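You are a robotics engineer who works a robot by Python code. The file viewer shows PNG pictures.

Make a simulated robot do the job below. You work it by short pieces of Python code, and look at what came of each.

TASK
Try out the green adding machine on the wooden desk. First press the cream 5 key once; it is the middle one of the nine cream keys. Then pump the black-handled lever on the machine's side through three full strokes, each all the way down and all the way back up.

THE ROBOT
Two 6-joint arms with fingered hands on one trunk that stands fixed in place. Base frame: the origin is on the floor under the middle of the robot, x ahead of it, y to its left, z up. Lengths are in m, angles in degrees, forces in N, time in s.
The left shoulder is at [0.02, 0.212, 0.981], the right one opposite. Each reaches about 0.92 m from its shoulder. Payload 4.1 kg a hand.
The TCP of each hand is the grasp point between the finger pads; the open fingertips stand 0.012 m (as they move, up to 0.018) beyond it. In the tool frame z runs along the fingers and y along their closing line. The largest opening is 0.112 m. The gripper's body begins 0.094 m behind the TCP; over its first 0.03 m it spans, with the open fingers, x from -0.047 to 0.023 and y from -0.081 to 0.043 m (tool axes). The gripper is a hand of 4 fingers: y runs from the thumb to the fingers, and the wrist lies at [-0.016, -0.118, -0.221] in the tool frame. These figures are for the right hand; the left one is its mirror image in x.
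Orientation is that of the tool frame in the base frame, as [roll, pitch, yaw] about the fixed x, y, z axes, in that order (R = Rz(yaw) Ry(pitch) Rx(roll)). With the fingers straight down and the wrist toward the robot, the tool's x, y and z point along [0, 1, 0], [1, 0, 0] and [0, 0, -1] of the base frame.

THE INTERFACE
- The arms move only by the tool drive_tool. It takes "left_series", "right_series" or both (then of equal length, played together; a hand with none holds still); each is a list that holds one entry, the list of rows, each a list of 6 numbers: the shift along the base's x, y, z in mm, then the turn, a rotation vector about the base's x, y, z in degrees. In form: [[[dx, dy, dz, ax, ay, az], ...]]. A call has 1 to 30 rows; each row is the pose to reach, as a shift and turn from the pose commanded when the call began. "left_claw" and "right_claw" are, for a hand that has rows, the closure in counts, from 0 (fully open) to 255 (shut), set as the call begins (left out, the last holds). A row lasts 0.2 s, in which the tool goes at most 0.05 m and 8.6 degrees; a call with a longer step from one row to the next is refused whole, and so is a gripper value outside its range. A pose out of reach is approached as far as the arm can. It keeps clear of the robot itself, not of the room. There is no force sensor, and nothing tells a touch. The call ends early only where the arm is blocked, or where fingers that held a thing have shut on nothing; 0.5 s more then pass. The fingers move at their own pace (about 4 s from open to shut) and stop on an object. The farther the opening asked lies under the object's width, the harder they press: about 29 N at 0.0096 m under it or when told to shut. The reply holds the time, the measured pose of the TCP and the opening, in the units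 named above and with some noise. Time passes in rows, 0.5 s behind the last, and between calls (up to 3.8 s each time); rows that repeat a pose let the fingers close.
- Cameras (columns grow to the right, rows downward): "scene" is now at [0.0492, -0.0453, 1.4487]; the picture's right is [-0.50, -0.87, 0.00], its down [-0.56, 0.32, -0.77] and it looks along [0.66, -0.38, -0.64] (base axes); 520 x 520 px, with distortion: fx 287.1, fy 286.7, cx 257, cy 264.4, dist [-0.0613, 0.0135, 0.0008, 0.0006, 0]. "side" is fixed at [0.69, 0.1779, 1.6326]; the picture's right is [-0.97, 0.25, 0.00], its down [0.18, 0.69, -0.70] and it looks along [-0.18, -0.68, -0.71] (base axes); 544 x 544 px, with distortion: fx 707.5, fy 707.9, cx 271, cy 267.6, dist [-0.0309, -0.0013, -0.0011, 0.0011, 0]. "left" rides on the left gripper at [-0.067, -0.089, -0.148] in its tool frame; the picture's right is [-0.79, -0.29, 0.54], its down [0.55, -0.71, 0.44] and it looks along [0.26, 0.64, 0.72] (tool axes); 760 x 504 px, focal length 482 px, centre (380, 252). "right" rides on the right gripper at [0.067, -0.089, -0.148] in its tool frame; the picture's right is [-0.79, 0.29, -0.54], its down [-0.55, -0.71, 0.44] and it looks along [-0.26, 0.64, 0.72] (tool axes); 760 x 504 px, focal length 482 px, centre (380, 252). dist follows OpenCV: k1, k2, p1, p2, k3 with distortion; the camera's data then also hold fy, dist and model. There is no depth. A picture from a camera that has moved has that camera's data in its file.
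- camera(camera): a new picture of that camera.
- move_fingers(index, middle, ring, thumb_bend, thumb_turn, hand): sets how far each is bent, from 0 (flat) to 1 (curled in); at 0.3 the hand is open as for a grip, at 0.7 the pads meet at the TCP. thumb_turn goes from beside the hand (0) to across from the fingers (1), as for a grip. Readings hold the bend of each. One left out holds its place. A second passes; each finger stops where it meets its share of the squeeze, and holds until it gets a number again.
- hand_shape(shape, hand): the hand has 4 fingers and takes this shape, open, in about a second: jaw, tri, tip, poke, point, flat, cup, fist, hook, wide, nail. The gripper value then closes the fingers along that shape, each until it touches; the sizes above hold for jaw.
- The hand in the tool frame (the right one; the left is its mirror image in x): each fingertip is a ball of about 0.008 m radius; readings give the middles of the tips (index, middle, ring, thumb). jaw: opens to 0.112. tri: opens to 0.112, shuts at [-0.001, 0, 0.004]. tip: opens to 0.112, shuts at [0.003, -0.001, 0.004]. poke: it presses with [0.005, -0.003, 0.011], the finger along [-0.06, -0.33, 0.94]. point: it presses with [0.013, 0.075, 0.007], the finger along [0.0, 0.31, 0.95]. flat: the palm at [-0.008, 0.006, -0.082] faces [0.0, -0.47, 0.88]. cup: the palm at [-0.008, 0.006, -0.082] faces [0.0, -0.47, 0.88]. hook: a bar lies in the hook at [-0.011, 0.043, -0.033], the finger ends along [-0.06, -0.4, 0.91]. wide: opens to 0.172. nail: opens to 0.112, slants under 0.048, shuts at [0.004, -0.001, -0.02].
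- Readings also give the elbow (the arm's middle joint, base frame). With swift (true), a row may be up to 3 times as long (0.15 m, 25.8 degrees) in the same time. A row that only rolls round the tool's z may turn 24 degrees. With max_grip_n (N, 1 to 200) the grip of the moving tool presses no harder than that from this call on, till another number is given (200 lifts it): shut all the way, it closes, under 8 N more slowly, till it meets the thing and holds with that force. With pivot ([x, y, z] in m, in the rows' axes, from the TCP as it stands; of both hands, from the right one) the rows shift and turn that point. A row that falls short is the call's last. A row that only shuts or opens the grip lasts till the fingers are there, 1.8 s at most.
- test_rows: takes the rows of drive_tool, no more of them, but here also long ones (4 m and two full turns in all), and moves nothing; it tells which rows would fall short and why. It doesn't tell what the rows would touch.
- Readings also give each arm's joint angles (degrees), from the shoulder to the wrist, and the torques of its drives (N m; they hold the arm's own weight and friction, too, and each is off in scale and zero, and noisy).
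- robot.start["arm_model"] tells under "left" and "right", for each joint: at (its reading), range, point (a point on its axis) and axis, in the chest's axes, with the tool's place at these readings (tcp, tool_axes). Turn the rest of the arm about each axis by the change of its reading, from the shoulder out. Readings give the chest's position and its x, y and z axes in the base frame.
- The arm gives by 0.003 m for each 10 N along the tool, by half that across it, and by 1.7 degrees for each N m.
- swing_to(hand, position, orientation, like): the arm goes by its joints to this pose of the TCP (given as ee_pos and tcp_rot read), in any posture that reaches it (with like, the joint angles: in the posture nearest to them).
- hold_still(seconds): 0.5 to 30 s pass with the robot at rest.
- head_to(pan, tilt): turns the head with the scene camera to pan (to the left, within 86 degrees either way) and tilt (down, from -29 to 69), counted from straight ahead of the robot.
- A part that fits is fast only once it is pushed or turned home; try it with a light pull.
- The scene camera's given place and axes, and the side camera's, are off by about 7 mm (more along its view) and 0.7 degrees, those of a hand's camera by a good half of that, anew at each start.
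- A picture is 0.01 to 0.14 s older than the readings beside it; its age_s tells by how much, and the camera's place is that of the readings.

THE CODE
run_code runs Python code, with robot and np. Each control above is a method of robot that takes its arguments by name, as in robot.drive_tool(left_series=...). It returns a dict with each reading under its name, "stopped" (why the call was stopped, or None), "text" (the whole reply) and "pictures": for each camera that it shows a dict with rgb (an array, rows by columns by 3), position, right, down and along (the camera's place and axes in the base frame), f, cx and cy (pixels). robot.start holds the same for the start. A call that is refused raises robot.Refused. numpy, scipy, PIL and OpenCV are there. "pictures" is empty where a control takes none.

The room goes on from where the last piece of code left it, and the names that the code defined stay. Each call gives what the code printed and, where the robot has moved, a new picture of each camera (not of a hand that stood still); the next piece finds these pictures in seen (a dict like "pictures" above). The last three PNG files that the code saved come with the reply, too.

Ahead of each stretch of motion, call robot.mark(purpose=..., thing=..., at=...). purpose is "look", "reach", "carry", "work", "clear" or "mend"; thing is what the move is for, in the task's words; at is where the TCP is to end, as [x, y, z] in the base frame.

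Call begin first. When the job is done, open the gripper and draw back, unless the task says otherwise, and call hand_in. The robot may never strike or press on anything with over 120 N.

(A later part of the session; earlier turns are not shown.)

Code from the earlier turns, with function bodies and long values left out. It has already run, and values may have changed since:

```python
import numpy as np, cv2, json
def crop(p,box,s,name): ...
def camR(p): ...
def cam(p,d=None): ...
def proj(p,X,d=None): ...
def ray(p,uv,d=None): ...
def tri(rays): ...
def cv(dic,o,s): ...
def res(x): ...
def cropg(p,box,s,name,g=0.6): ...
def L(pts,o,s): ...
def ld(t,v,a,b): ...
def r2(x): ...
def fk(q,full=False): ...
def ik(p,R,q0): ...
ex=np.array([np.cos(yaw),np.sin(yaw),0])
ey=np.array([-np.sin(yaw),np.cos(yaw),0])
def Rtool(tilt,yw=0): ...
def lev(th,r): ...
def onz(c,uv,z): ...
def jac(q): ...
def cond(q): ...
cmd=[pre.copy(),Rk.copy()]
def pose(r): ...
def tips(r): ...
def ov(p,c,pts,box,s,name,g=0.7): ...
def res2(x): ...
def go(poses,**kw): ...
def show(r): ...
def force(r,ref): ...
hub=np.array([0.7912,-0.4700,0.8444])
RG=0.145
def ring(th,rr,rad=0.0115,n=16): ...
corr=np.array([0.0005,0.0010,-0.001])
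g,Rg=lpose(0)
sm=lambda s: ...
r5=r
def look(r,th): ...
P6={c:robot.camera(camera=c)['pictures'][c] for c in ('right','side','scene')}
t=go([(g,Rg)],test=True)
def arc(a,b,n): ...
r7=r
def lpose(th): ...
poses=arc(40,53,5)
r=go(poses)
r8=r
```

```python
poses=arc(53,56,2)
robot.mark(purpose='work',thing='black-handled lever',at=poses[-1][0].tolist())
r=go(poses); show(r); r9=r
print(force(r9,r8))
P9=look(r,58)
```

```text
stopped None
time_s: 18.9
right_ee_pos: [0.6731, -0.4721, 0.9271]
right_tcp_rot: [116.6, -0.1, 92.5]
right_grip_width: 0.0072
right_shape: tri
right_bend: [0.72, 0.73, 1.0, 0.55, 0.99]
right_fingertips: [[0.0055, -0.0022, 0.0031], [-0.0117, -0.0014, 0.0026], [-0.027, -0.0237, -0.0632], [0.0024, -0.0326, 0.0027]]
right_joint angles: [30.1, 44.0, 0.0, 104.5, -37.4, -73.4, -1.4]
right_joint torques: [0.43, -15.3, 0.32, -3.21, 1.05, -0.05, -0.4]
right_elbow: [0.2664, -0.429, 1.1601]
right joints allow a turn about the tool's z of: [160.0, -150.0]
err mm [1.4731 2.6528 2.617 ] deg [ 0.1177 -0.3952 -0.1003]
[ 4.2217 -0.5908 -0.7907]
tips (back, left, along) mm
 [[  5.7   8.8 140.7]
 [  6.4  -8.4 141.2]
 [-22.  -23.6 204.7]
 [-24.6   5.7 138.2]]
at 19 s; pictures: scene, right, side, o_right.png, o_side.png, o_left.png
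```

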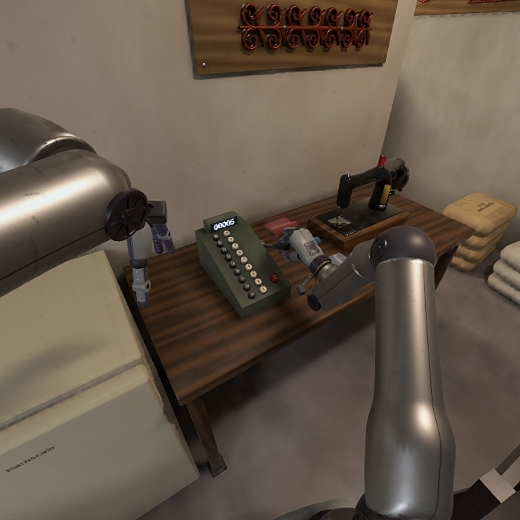

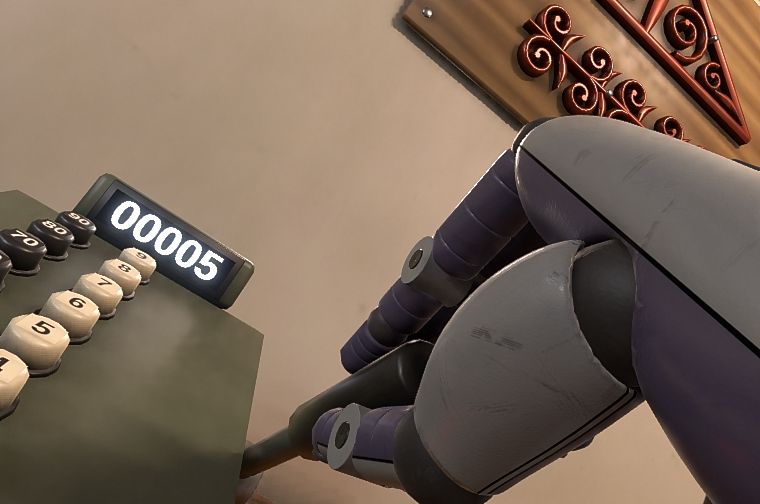

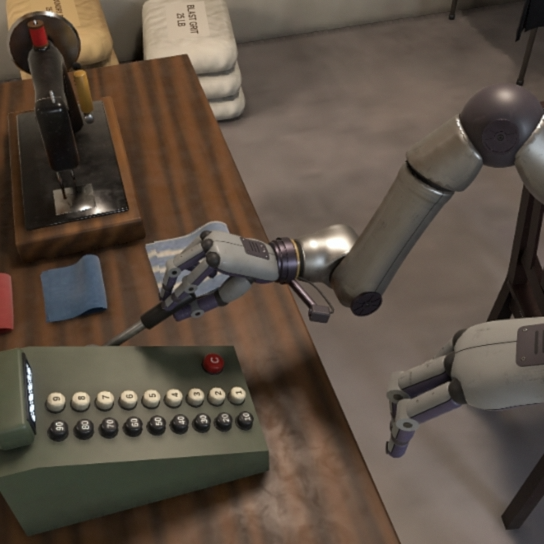

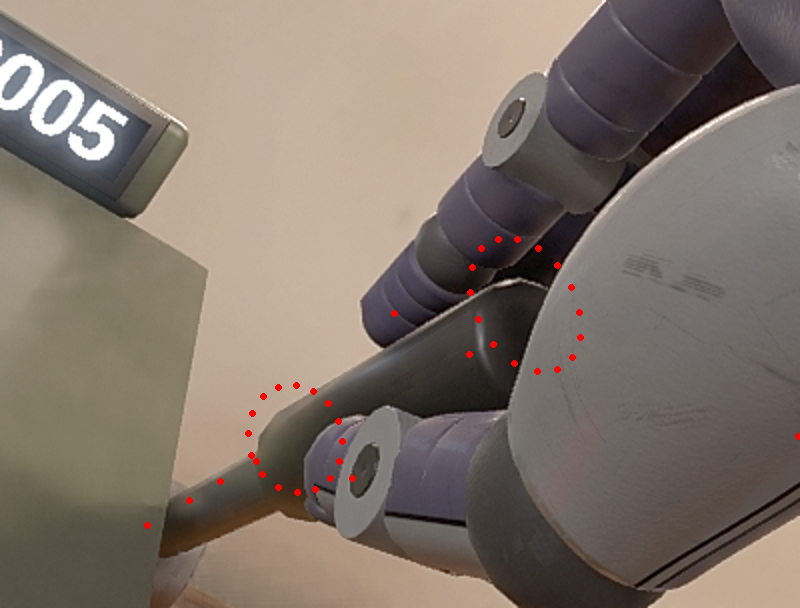

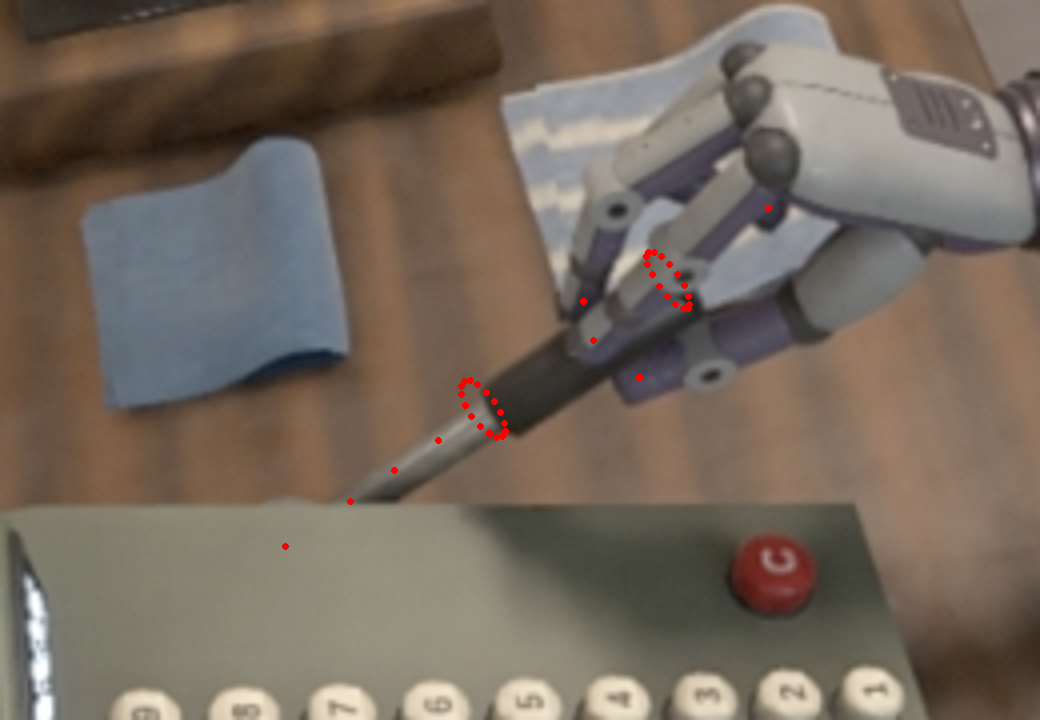

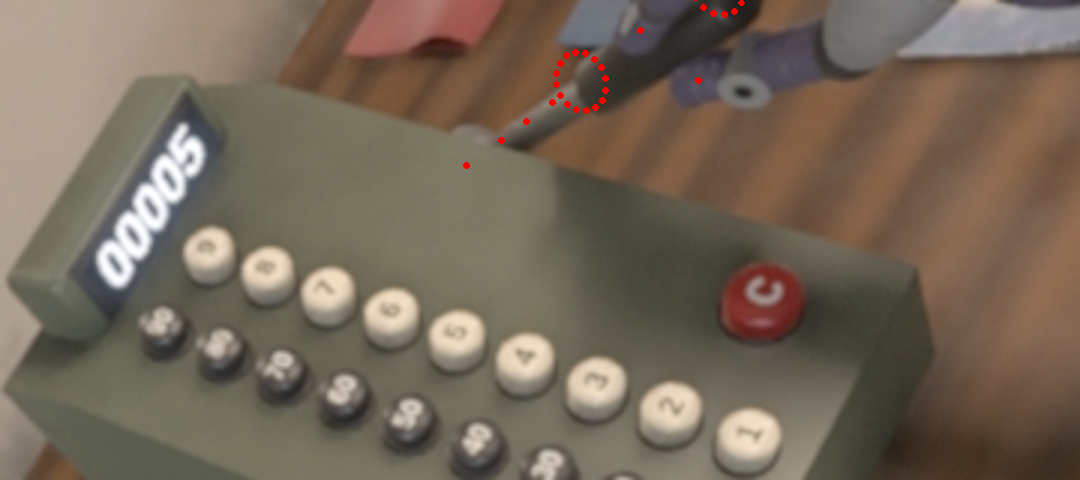

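```python
poses=arc(56,61,3)
robot.mark(purpose='work',thing='black-handled lever',at=poses[-1][0].tolist())
r=go(poses); show(r); r10=r
def hang(r):
    d=pose(r)[0]-hub; return np.degrees(np.arctan2(-d@ex,d[2]))
print(force(r10,r9),[round(hang(x),1) for x in (r7,r8,r9,r10)])
P10=look(r,62)
```

```text
stopped None
time_s: 19.7
right_ee_pos: [0.6658, -0.4734, 0.9171]
right_tcp_rot: [114.0, 0.0, 92.6]
right_grip_width: 0.0072
right_shape: tri
right_bend: [0.72, 0.73, 1.0, 0.55, 0.99]
right_fingertips: [[0.0055, -0.0022, 0.0031], [-0.0117, -0.0014, 0.0026], [-0.027, -0.0237, -0.0632], [0.0024, -0.0326, 0.0027]]
right_joint angles: [31.3, 46.1, 0.0, 105.0, -38.4, -78.5, -2.6]
right_joint torques: [0.93, -15.19, 0.21, -3.84, 1.36, 0.3, -0.44]
right_elbow: [0.2717, -0.4381, 1.1449]
right joints allow a turn about the tool's z of: [160.0, -160.0]
err mm [0.7757 1.6526 3.4026] deg [ 0.0227 -0.4995 -0.    ]
[-3.2256  1.6958  1.0937] [np.float64(39.5), np.float64(51.9), np.float64(55.0), np.float64(59.9)]
tips (back, left, along) mm
 [[  3.3   7.8 141.6]
 [  4.1  -9.4 142.2]
 [-22.7 -24.7 206.3]
 [-27.    4.7 139.9]]
at 20 s; pictures: scene, right, side, o_right.png, o_side.png, o_left.png
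```

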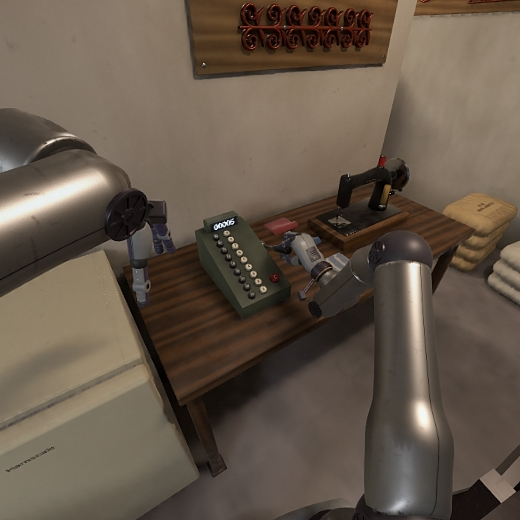

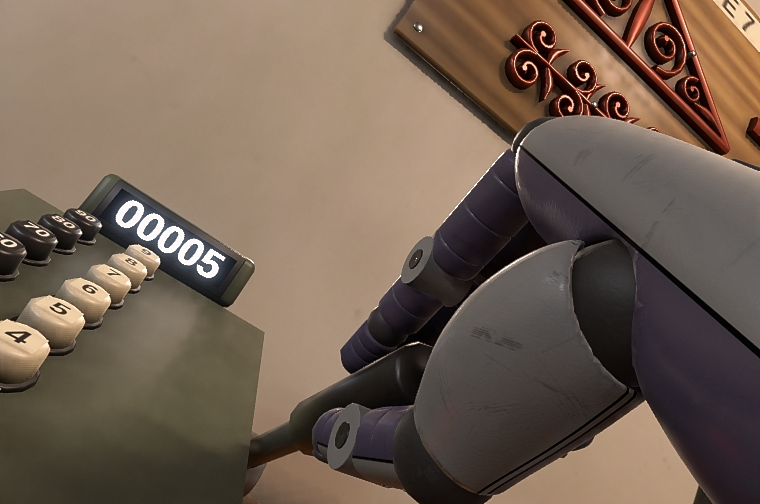

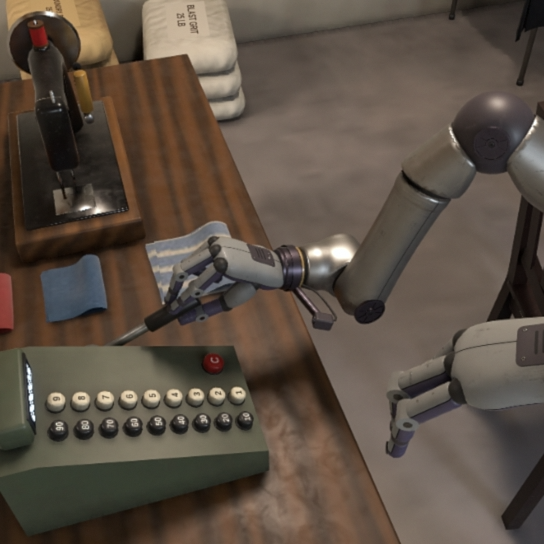

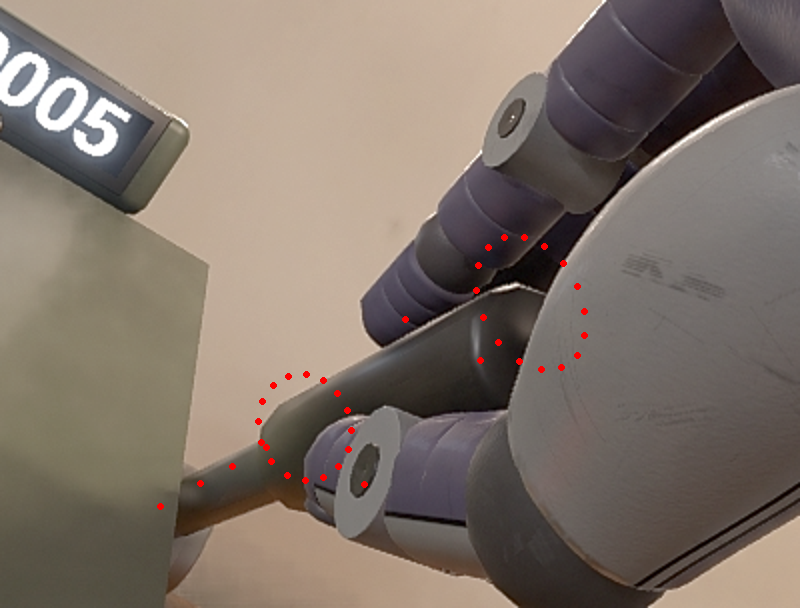

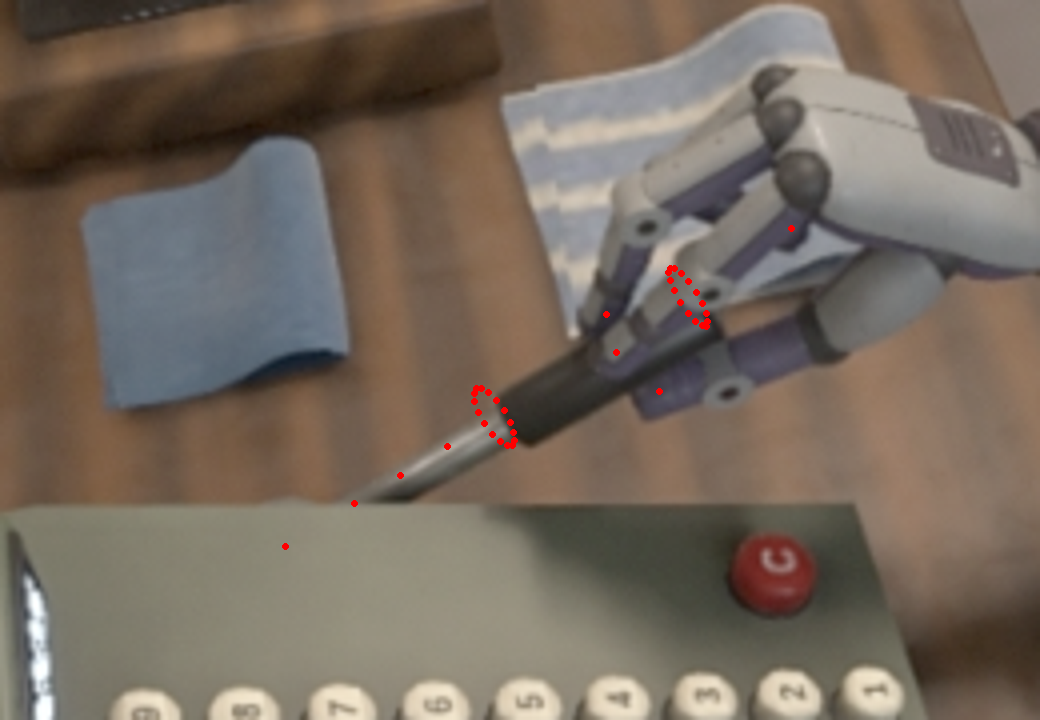

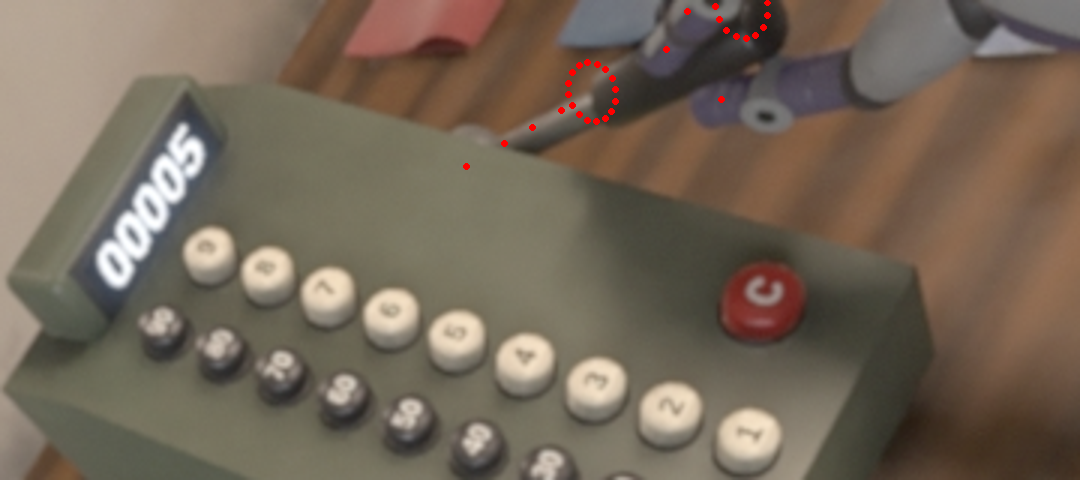

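```python
poses=arc(61,67,3)
robot.mark(purpose='work',thing='black-handled lever',at=poses[-1][0].tolist())
r=go(poses); show(r); r11=r
print(force(r11,r10),[round(hang(x),1) for x in (r7,r8,r9,r10,r11)])
P11=look(r,70)
```

```text
stopped None
time_s: 20.7
right_ee_pos: [0.6609, -0.4728, 0.9043]
right_tcp_rot: [110.9, 0.0, 92.8]
right_grip_width: 0.0072
right_shape: tri
right_bend: [0.72, 0.73, 1.0, 0.55, 0.99]
right_fingertips: [[0.0055, -0.0022, 0.0031], [-0.0117, -0.0014, 0.0026], [-0.027, -0.0237, -0.0632], [0.0024, -0.0326, 0.0027]]
right_joint angles: [32.7, 49.1, 0.0, 104.8, -39.7, -84.2, -3.8]
right_joint torques: [0.72, -14.38, 0.34, -2.45, 1.53, 0.39, -0.58]
right_elbow: [0.2767, -0.4427, 1.1268]
right joints allow a turn about the tool's z of: [160.0, -160.0]
err mm [2.5222 2.5544 4.244 ] deg [ 0.0283 -0.5993  0.2   ]
[ 2.847  -0.662   0.9693] [np.float64(39.5), np.float64(51.9), np.float64(55.0), np.float64(59.9), np.float64(65.3)]
tips (back, left, along) mm
 [[  9.5   8.6 139.9]
 [ 10.3  -8.6 140.3]
 [-10.9 -24.1 206.4]
 [-20.9   5.5 140.7]]
at 21 s; pictures: scene, right, side, o_right.png, o_side.png, o_left.png
```

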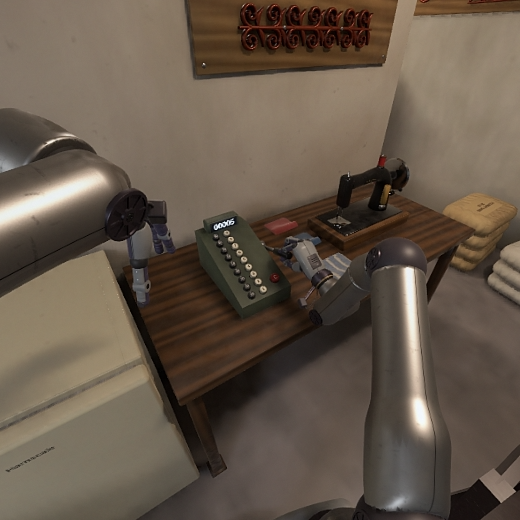

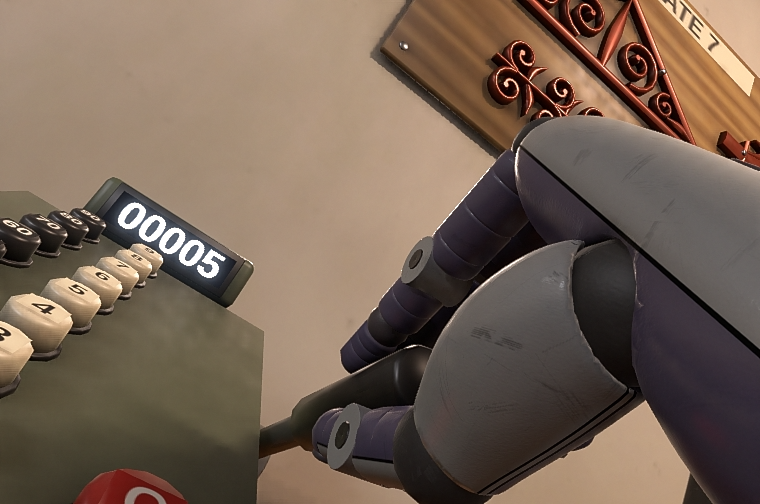

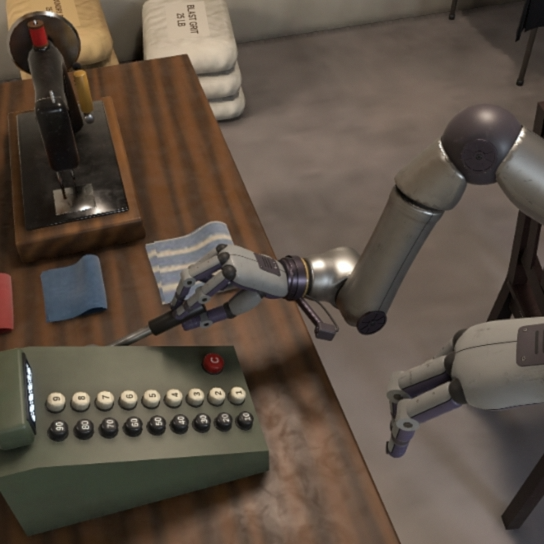

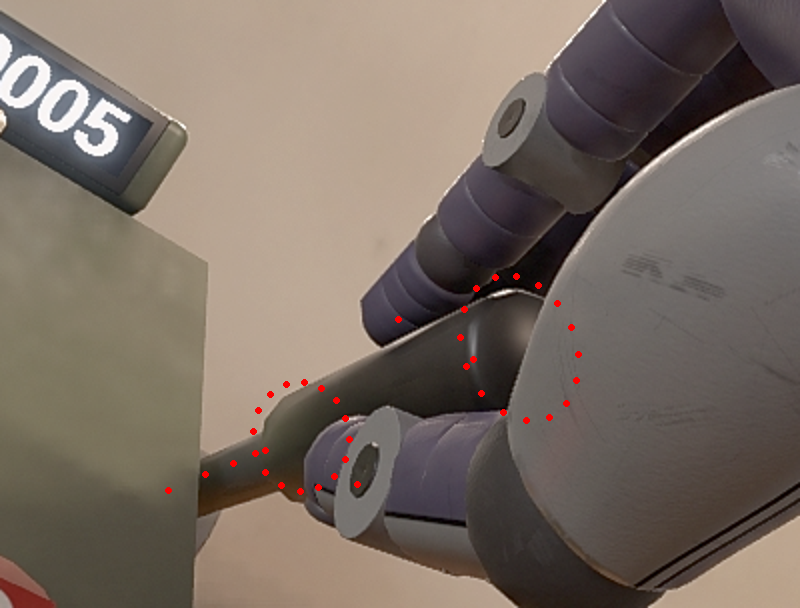

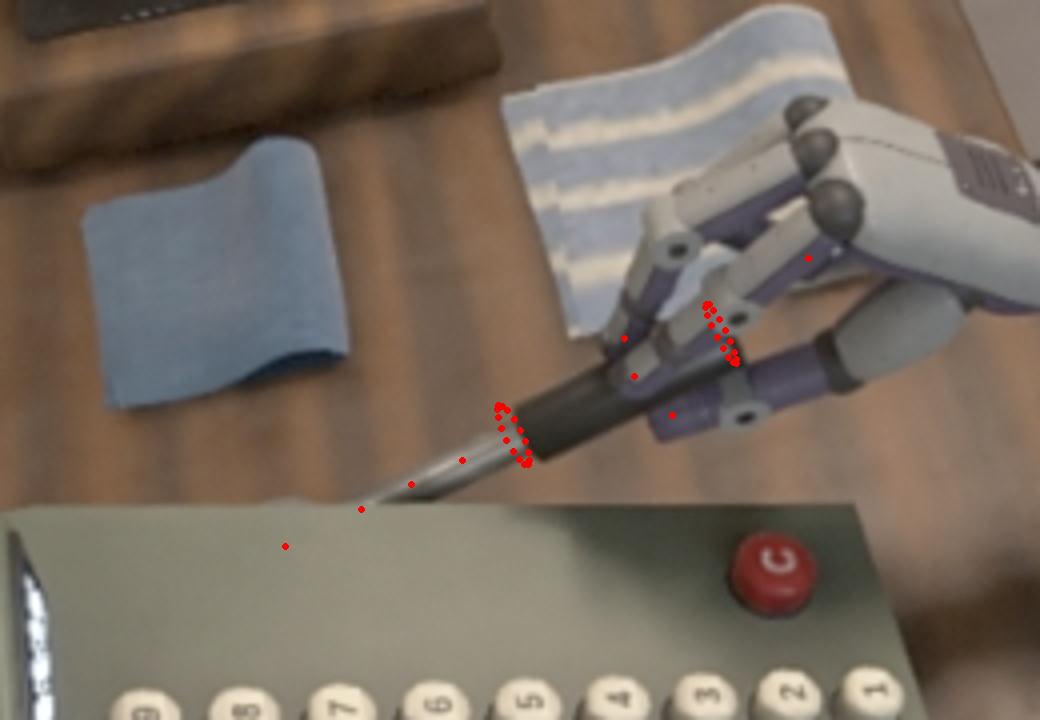

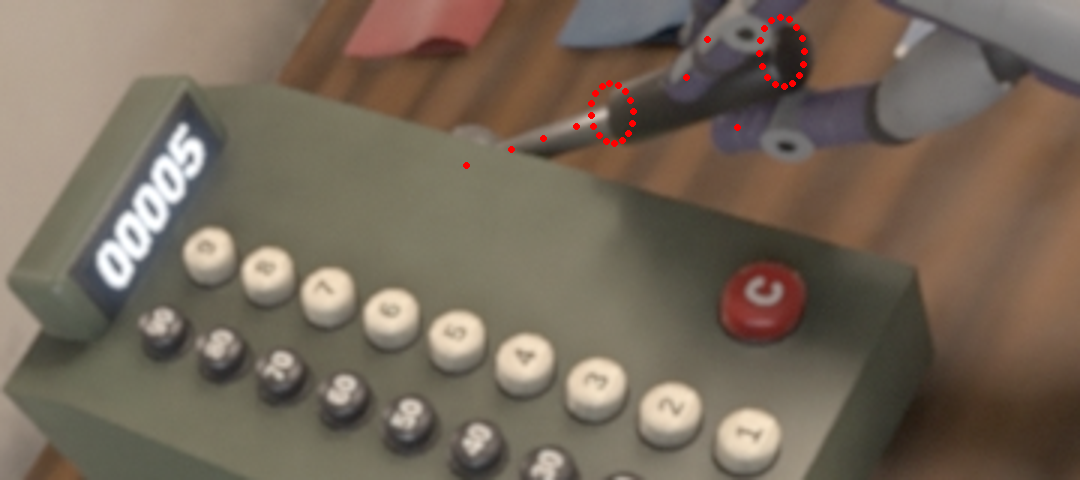

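```python
poses=arc(67,71,3)
q,e=ik(*poses[-1],np.array(r['right_joint angles'])); print(fk(q,True)[2][3:])
robot.mark(purpose='work',thing='black-handled lever',at=poses[-1][0].tolist())
r=go(poses); show(r); r12=r
print(force(r12,r11),[round(hang(x),1) for x in (r7,r8,r9,r10,r11,r12)])
P12=look(r,70)
```

```text
[[ 0.2803 -0.4459  1.1129]
 [ 0.3384 -0.4596  1.0366]
 [ 0.4077 -0.5032  0.8531]
 [ 0.4744 -0.5001  0.8741]]
stopped None
time_s: 21.7
right_ee_pos: [0.657, -0.4733, 0.9006]
right_tcp_rot: [108.4, 0.4, 92.9]
right_grip_width: 0.0071
right_shape: tri
right_bend: [0.7, 0.7, 1.0, 0.55, 0.99]
right_fingertips: [[0.007, 0.0033, 0.0052], [-0.0111, 0.0043, 0.0071], [-0.027, -0.0237, -0.0632], [0.0038, -0.0268, 0.0021]]
right_joint angles: [33.5, 51.0, 0.0, 104.3, -40.8, -88.0, -4.8]
right_joint torques: [1.22, -9.05, 0.25, 0.72, 1.4, 2.59, -0.48]
right_elbow: [0.281, -0.4439, 1.1166]
right joints allow a turn about the tool's z of: [140.0, -170.0]
err mm [2.2454 2.219  9.9926] deg [-0.3468 -1.1179  0.3038]
[-0.1545 -1.9493  8.5086] [np.float64(39.5), np.float64(51.9), np.float64(55.0), np.float64(59.9), np.float64(65.3), np.float64(67.3)]
tips (back, left, along) mm
 [[ 10.3   9.8 140.3]
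 [ 11.5  -8.3 138.3]
 [-18.3 -24.6 207.8]
 [-19.9   6.4 142.5]]
at 22 s; pictures: scene, right, side, o_right.png, o_side.png, o_left.png
```

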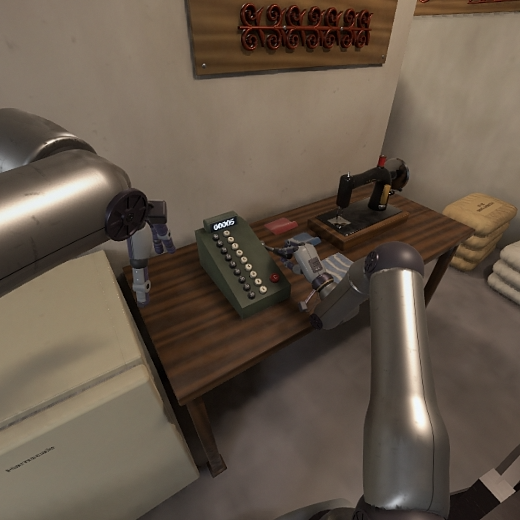

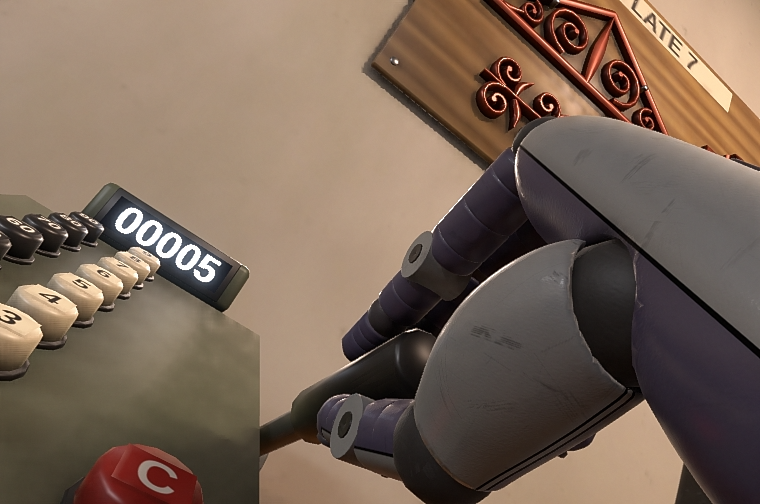

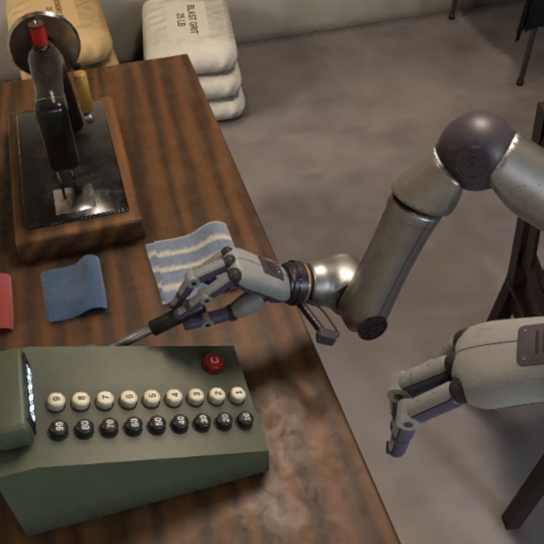

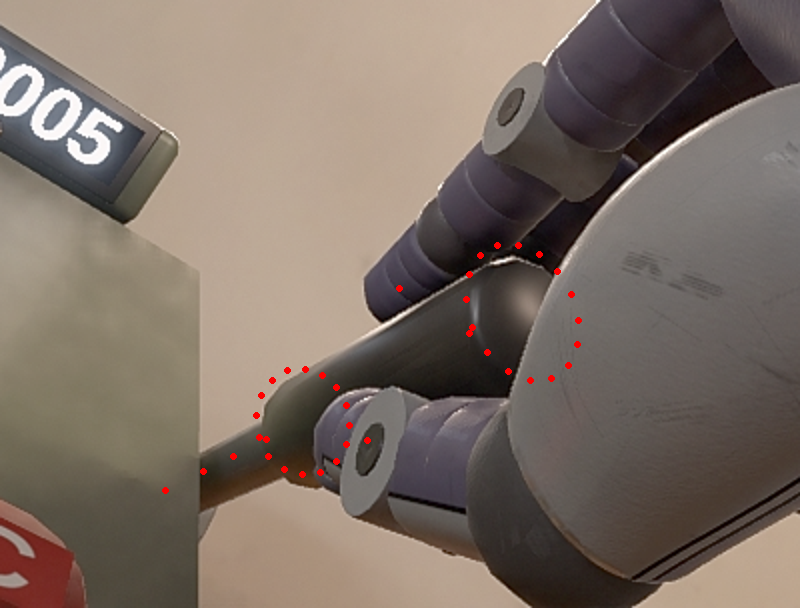

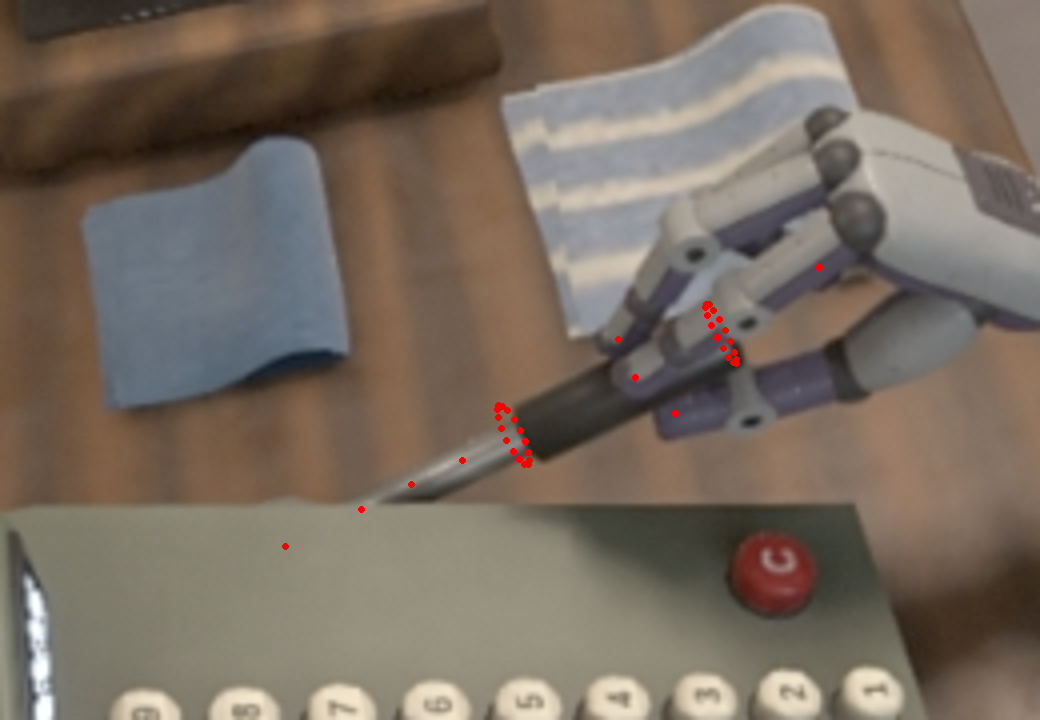

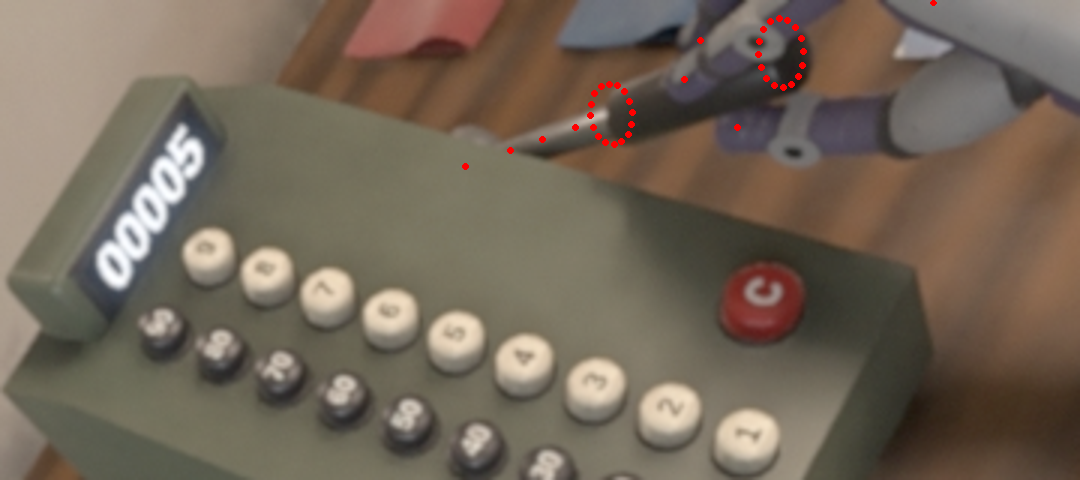

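```python
poses=arc(71,-6,14)
t=go(poses,test=True); print(t['text'])
q=np.array(r['right_joint angles'])
for p,R in poses:
    q,e=ik(p,R,q)
print(q.round(0),cond(q))
if 'every row' in t['text']:
    robot.mark(purpose='work',thing='black-handled lever',at=poses[-1][0].tolist())
    r=go(poses); show(r); r13=r
    print(force(r13,r5),hang(r))
    P13=look(r,0)
```

```text
every row is in reach
right fingertips at the last pose, as now bent (base frame): [[0.812, -0.461, 0.985], [0.815, -0.478, 0.984], [0.752, -0.497, 1.026], [0.786, -0.464, 0.97]]
[ 21.  50.   0.  60. -86. -17.  60.] -0.01839057443567116
stopped None
time_s: 24.8
right_ee_pos: [0.8074, -0.4606, 0.9887]
right_tcp_rot: [145.2, -0.1, 92.9]
right_grip_width: 0.0049
right_shape: tri
right_bend: [0.74, 0.73, 1.0, 0.57, 0.98]
right_fingertips: [[0.0045, -0.0068, 0.0011], [-0.011, -0.0028, 0.0043], [-0.027, -0.0237, -0.0632], [0.0074, -0.0198, 0.0006]]
right_joint angles: [20.7, 49.8, 0.0, 60.1, -86.1, -16.2, 59.6]
right_joint torques: [0.69, -21.53, 0.09, -11.8, 0.51, 1.55, -0.52]
right_elbow: [0.3074, -0.3896, 1.1444]
right joints allow a turn about the tool's z of: [0.0, -10.0]
err mm [0.6134 6.5137 1.0943] deg [0.0903 0.2046 0.3002]
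[-11.1223  11.7911   1.5326] -6.566166708776377
tips (back, left, along) mm
 [[ 11.6  13.1 139.5]
 [ 16.8  -2.3 139.2]
 [-38.8 -18.7 182.6]
 [  0.7  16.  132.5]]
at 25 s; pictures: scene, right, side, o_right.png, o_side.png, o_left.png
```

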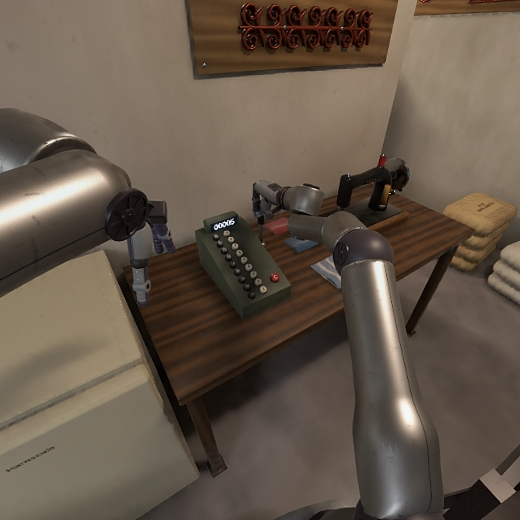

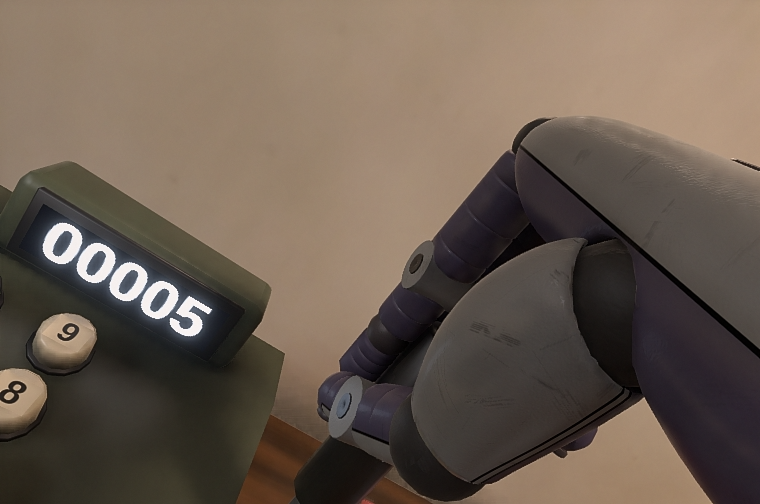

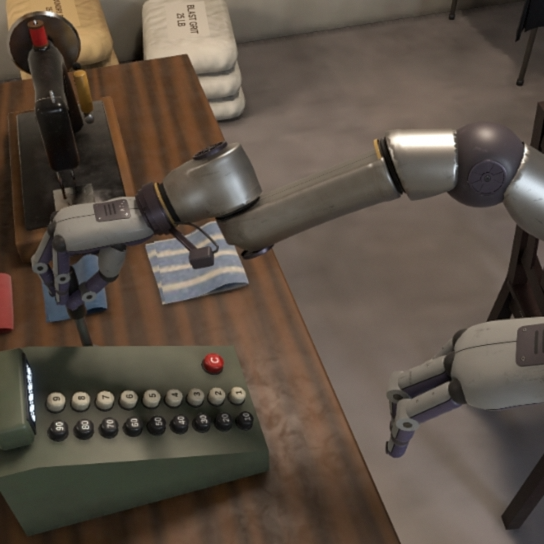

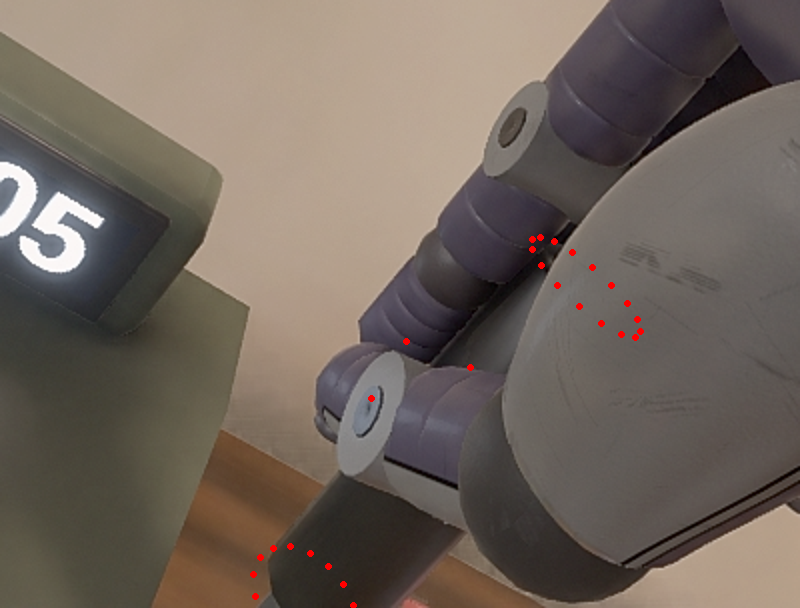

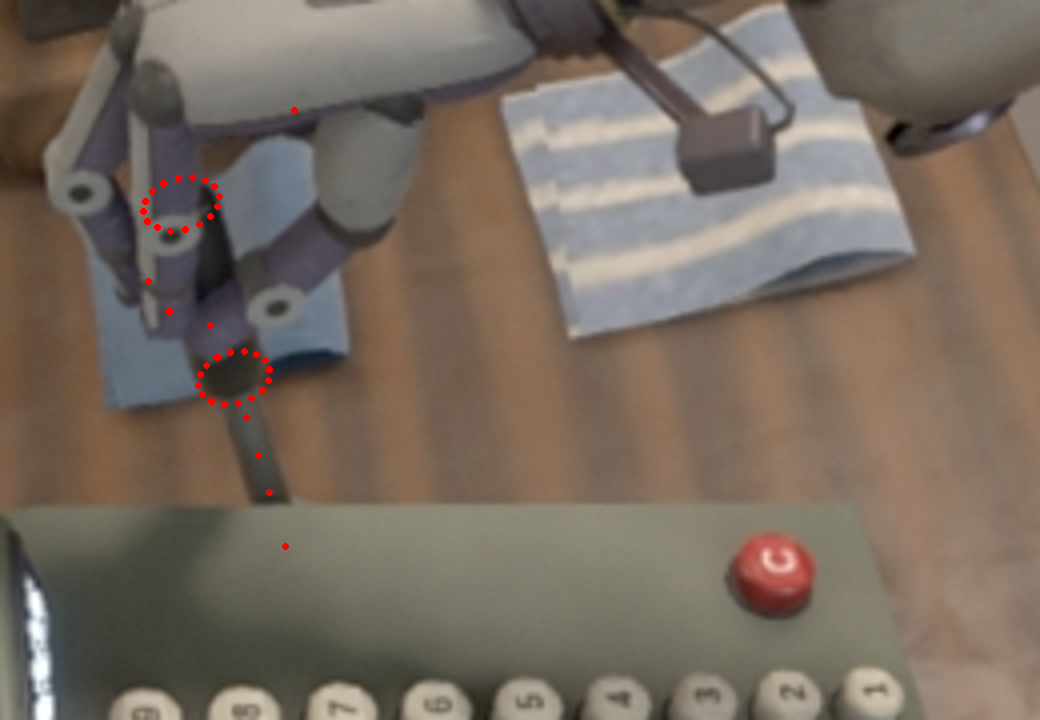

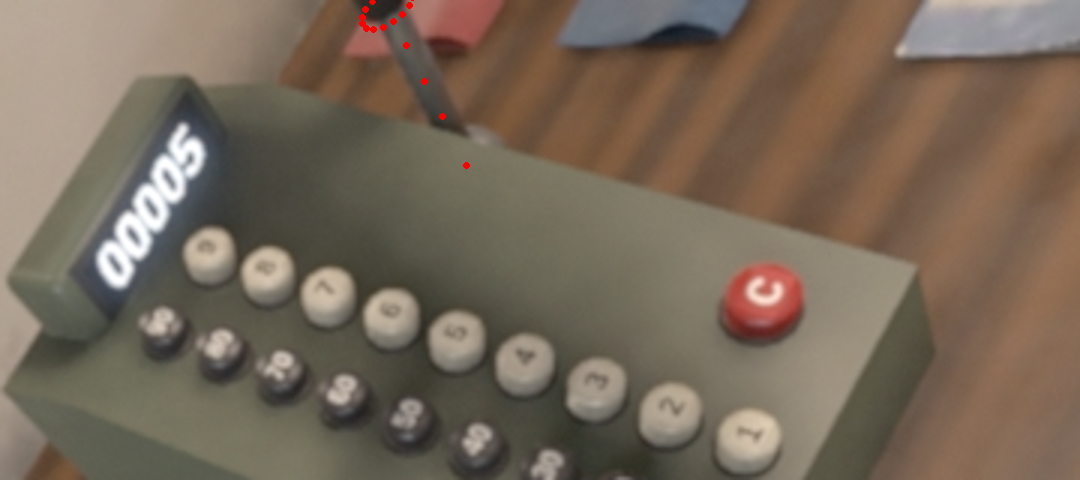

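```python
robot.mark(purpose='mend',thing='black-handled lever',at=cmd[0].tolist())
r=robot.move_fingers(index=0.72,middle=0.72,thumb_bend=0.44,hand='right'); show(r); r14=r
print(force(r14,r5),hang(r))
P14=look(r,0)
```

```text
stopped None
time_s: 26.1
right_ee_pos: [0.8058, -0.4646, 0.9888]
right_tcp_rot: [144.9, 0.1, 92.6]
right_grip_width: 0.0354
right_shape: fingers
right_bend: [0.68, 0.72, 1.0, 0.49, 1.0]
right_fingertips: [[0.0053, 0.0058, 0.0057], [-0.0107, 0.0015, 0.0043], [-0.027, -0.0237, -0.0632], [-0.0041, -0.0436, 0.0021]]
right_joint angles: [21.1, 50.0, 0.0, 59.6, -86.6, -16.4, 59.9]
right_joint torques: [-3.73, -20.7, 0.27, -9.73, 0.26, -0.38, 0.15]
right_elbow: [0.309, -0.3879, 1.1396]
err mm [-0.9866  2.5137  1.1943] deg [-0.0954 -0.1044  0.0001]
[-2.331   2.9586 -0.1084] -5.863738584373047
tips (back, left, along) mm
 [[ 22.9  10.  143.1]
 [ 18.5  -6.  141.8]
 [-40.9 -22.2 182.5]
 [-19.6   0.6 117.6]]
at 26 s; pictures: scene, right, side, o_right.png, o_side.png, o_left.png
```

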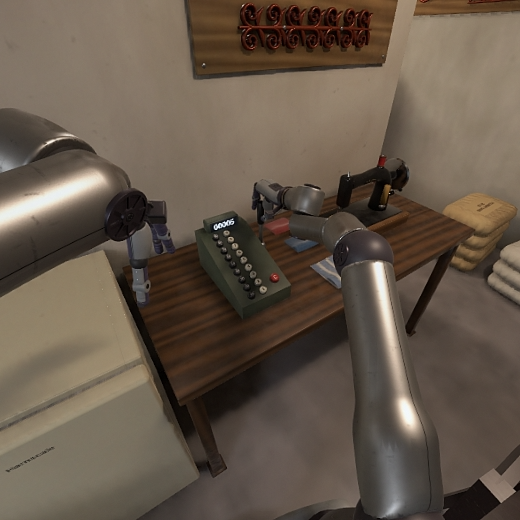

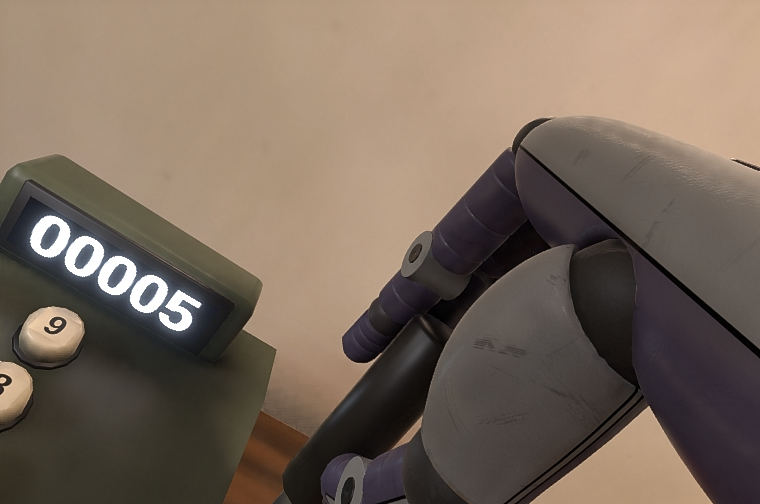

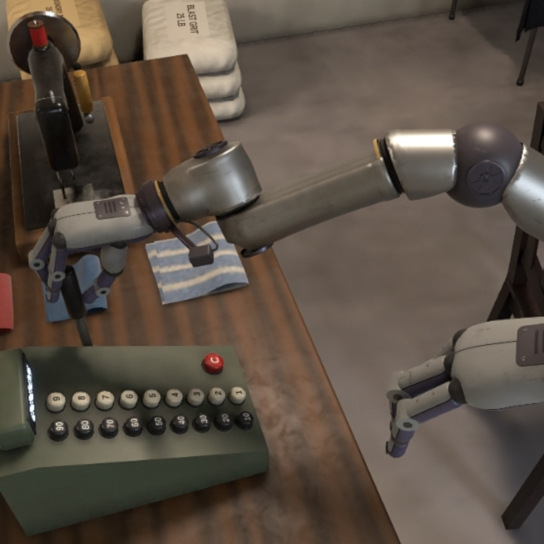

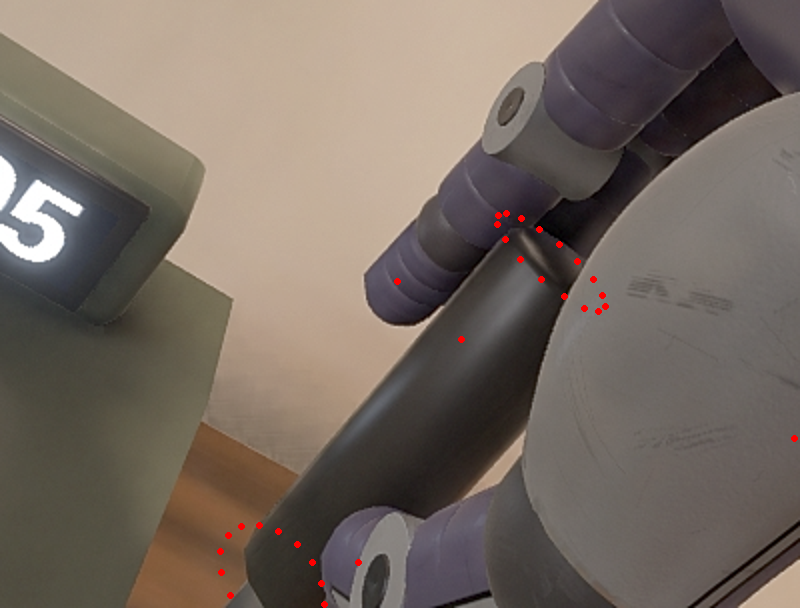

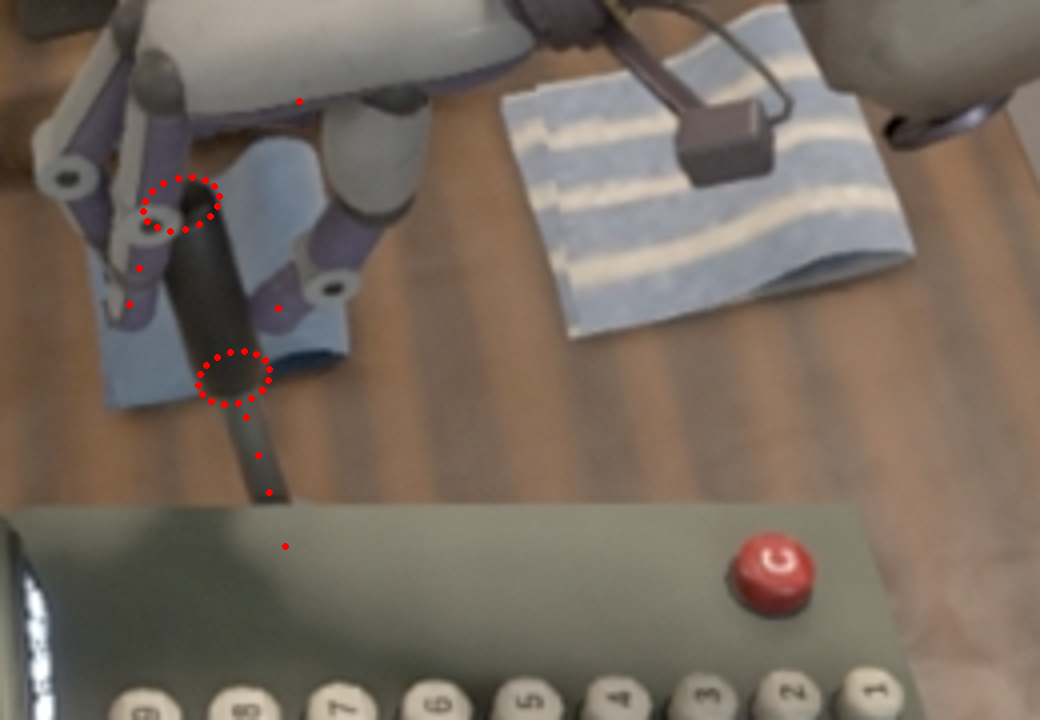

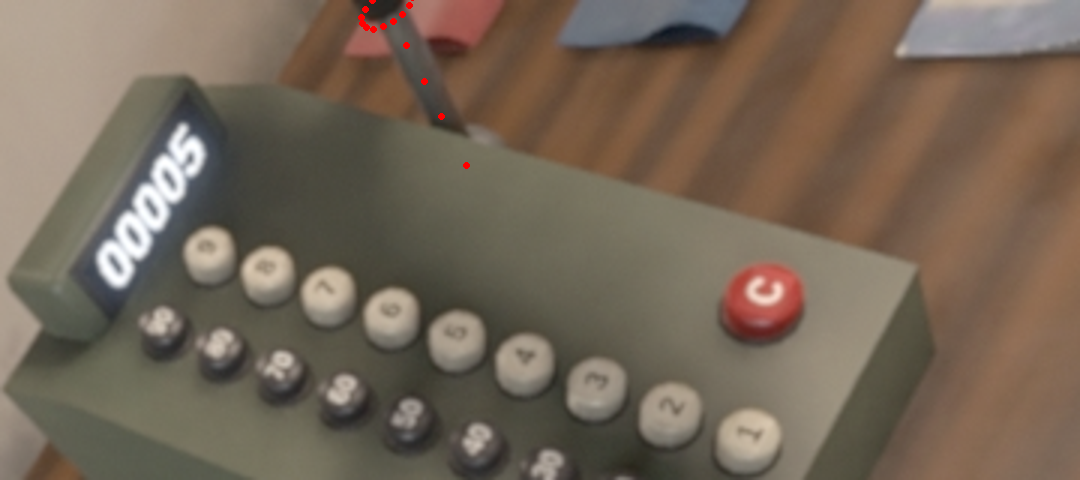

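```python
corr=np.array([0.0005,0.0002,-0.001])
poses=arc(-6,71,14)
robot.mark(purpose='work',thing='black-handled lever',at=poses[-1][0].tolist())
r=go(poses); show(r); r15=r
print(force(r15,r11),hang(r))
P15=look(r,70)
```

```text
stopped None
time_s: 29.4
right_ee_pos: [0.654, -0.4805, 0.8949]
right_tcp_rot: [109.1, 0.4, 91.9]
right_grip_width: 0.039
right_shape: fingers
right_bend: [0.62, 0.71, 1.0, 0.55, 0.99]
right_fingertips: [[0.0069, 0.0115, 0.0065], [-0.0111, 0.005, 0.0041], [-0.027, -0.0237, -0.0632], [0.0023, -0.0412, 0.0027]]
right_joint angles: [33.9, 50.9, 0.0, 104.4, -40.2, -87.4, -5.0]
right_joint torques: [-3.89, -12.31, 0.24, -0.12, -0.68, 0.75, 0.24]
right_elbow: [0.2814, -0.4443, 1.1156]
right joints allow a turn about the tool's z of: [130.0, -170.0]
err mm [-0.7546 -4.181   4.2926] deg [-0.384  -0.4154 -0.6986]
[ 1.6866 -9.1801  0.549 ] 69.83782177541597
tips (back, left, along) mm
 [[ 12.    2.6 140.1]
 [  5.5 -15.4 142.6]
 [-24.2 -30.5 209.7]
 [-40.7  -2.1 143.1]]
at 29 s; pictures: scene, right, side, o_right.png, o_side.png, o_left.png
```

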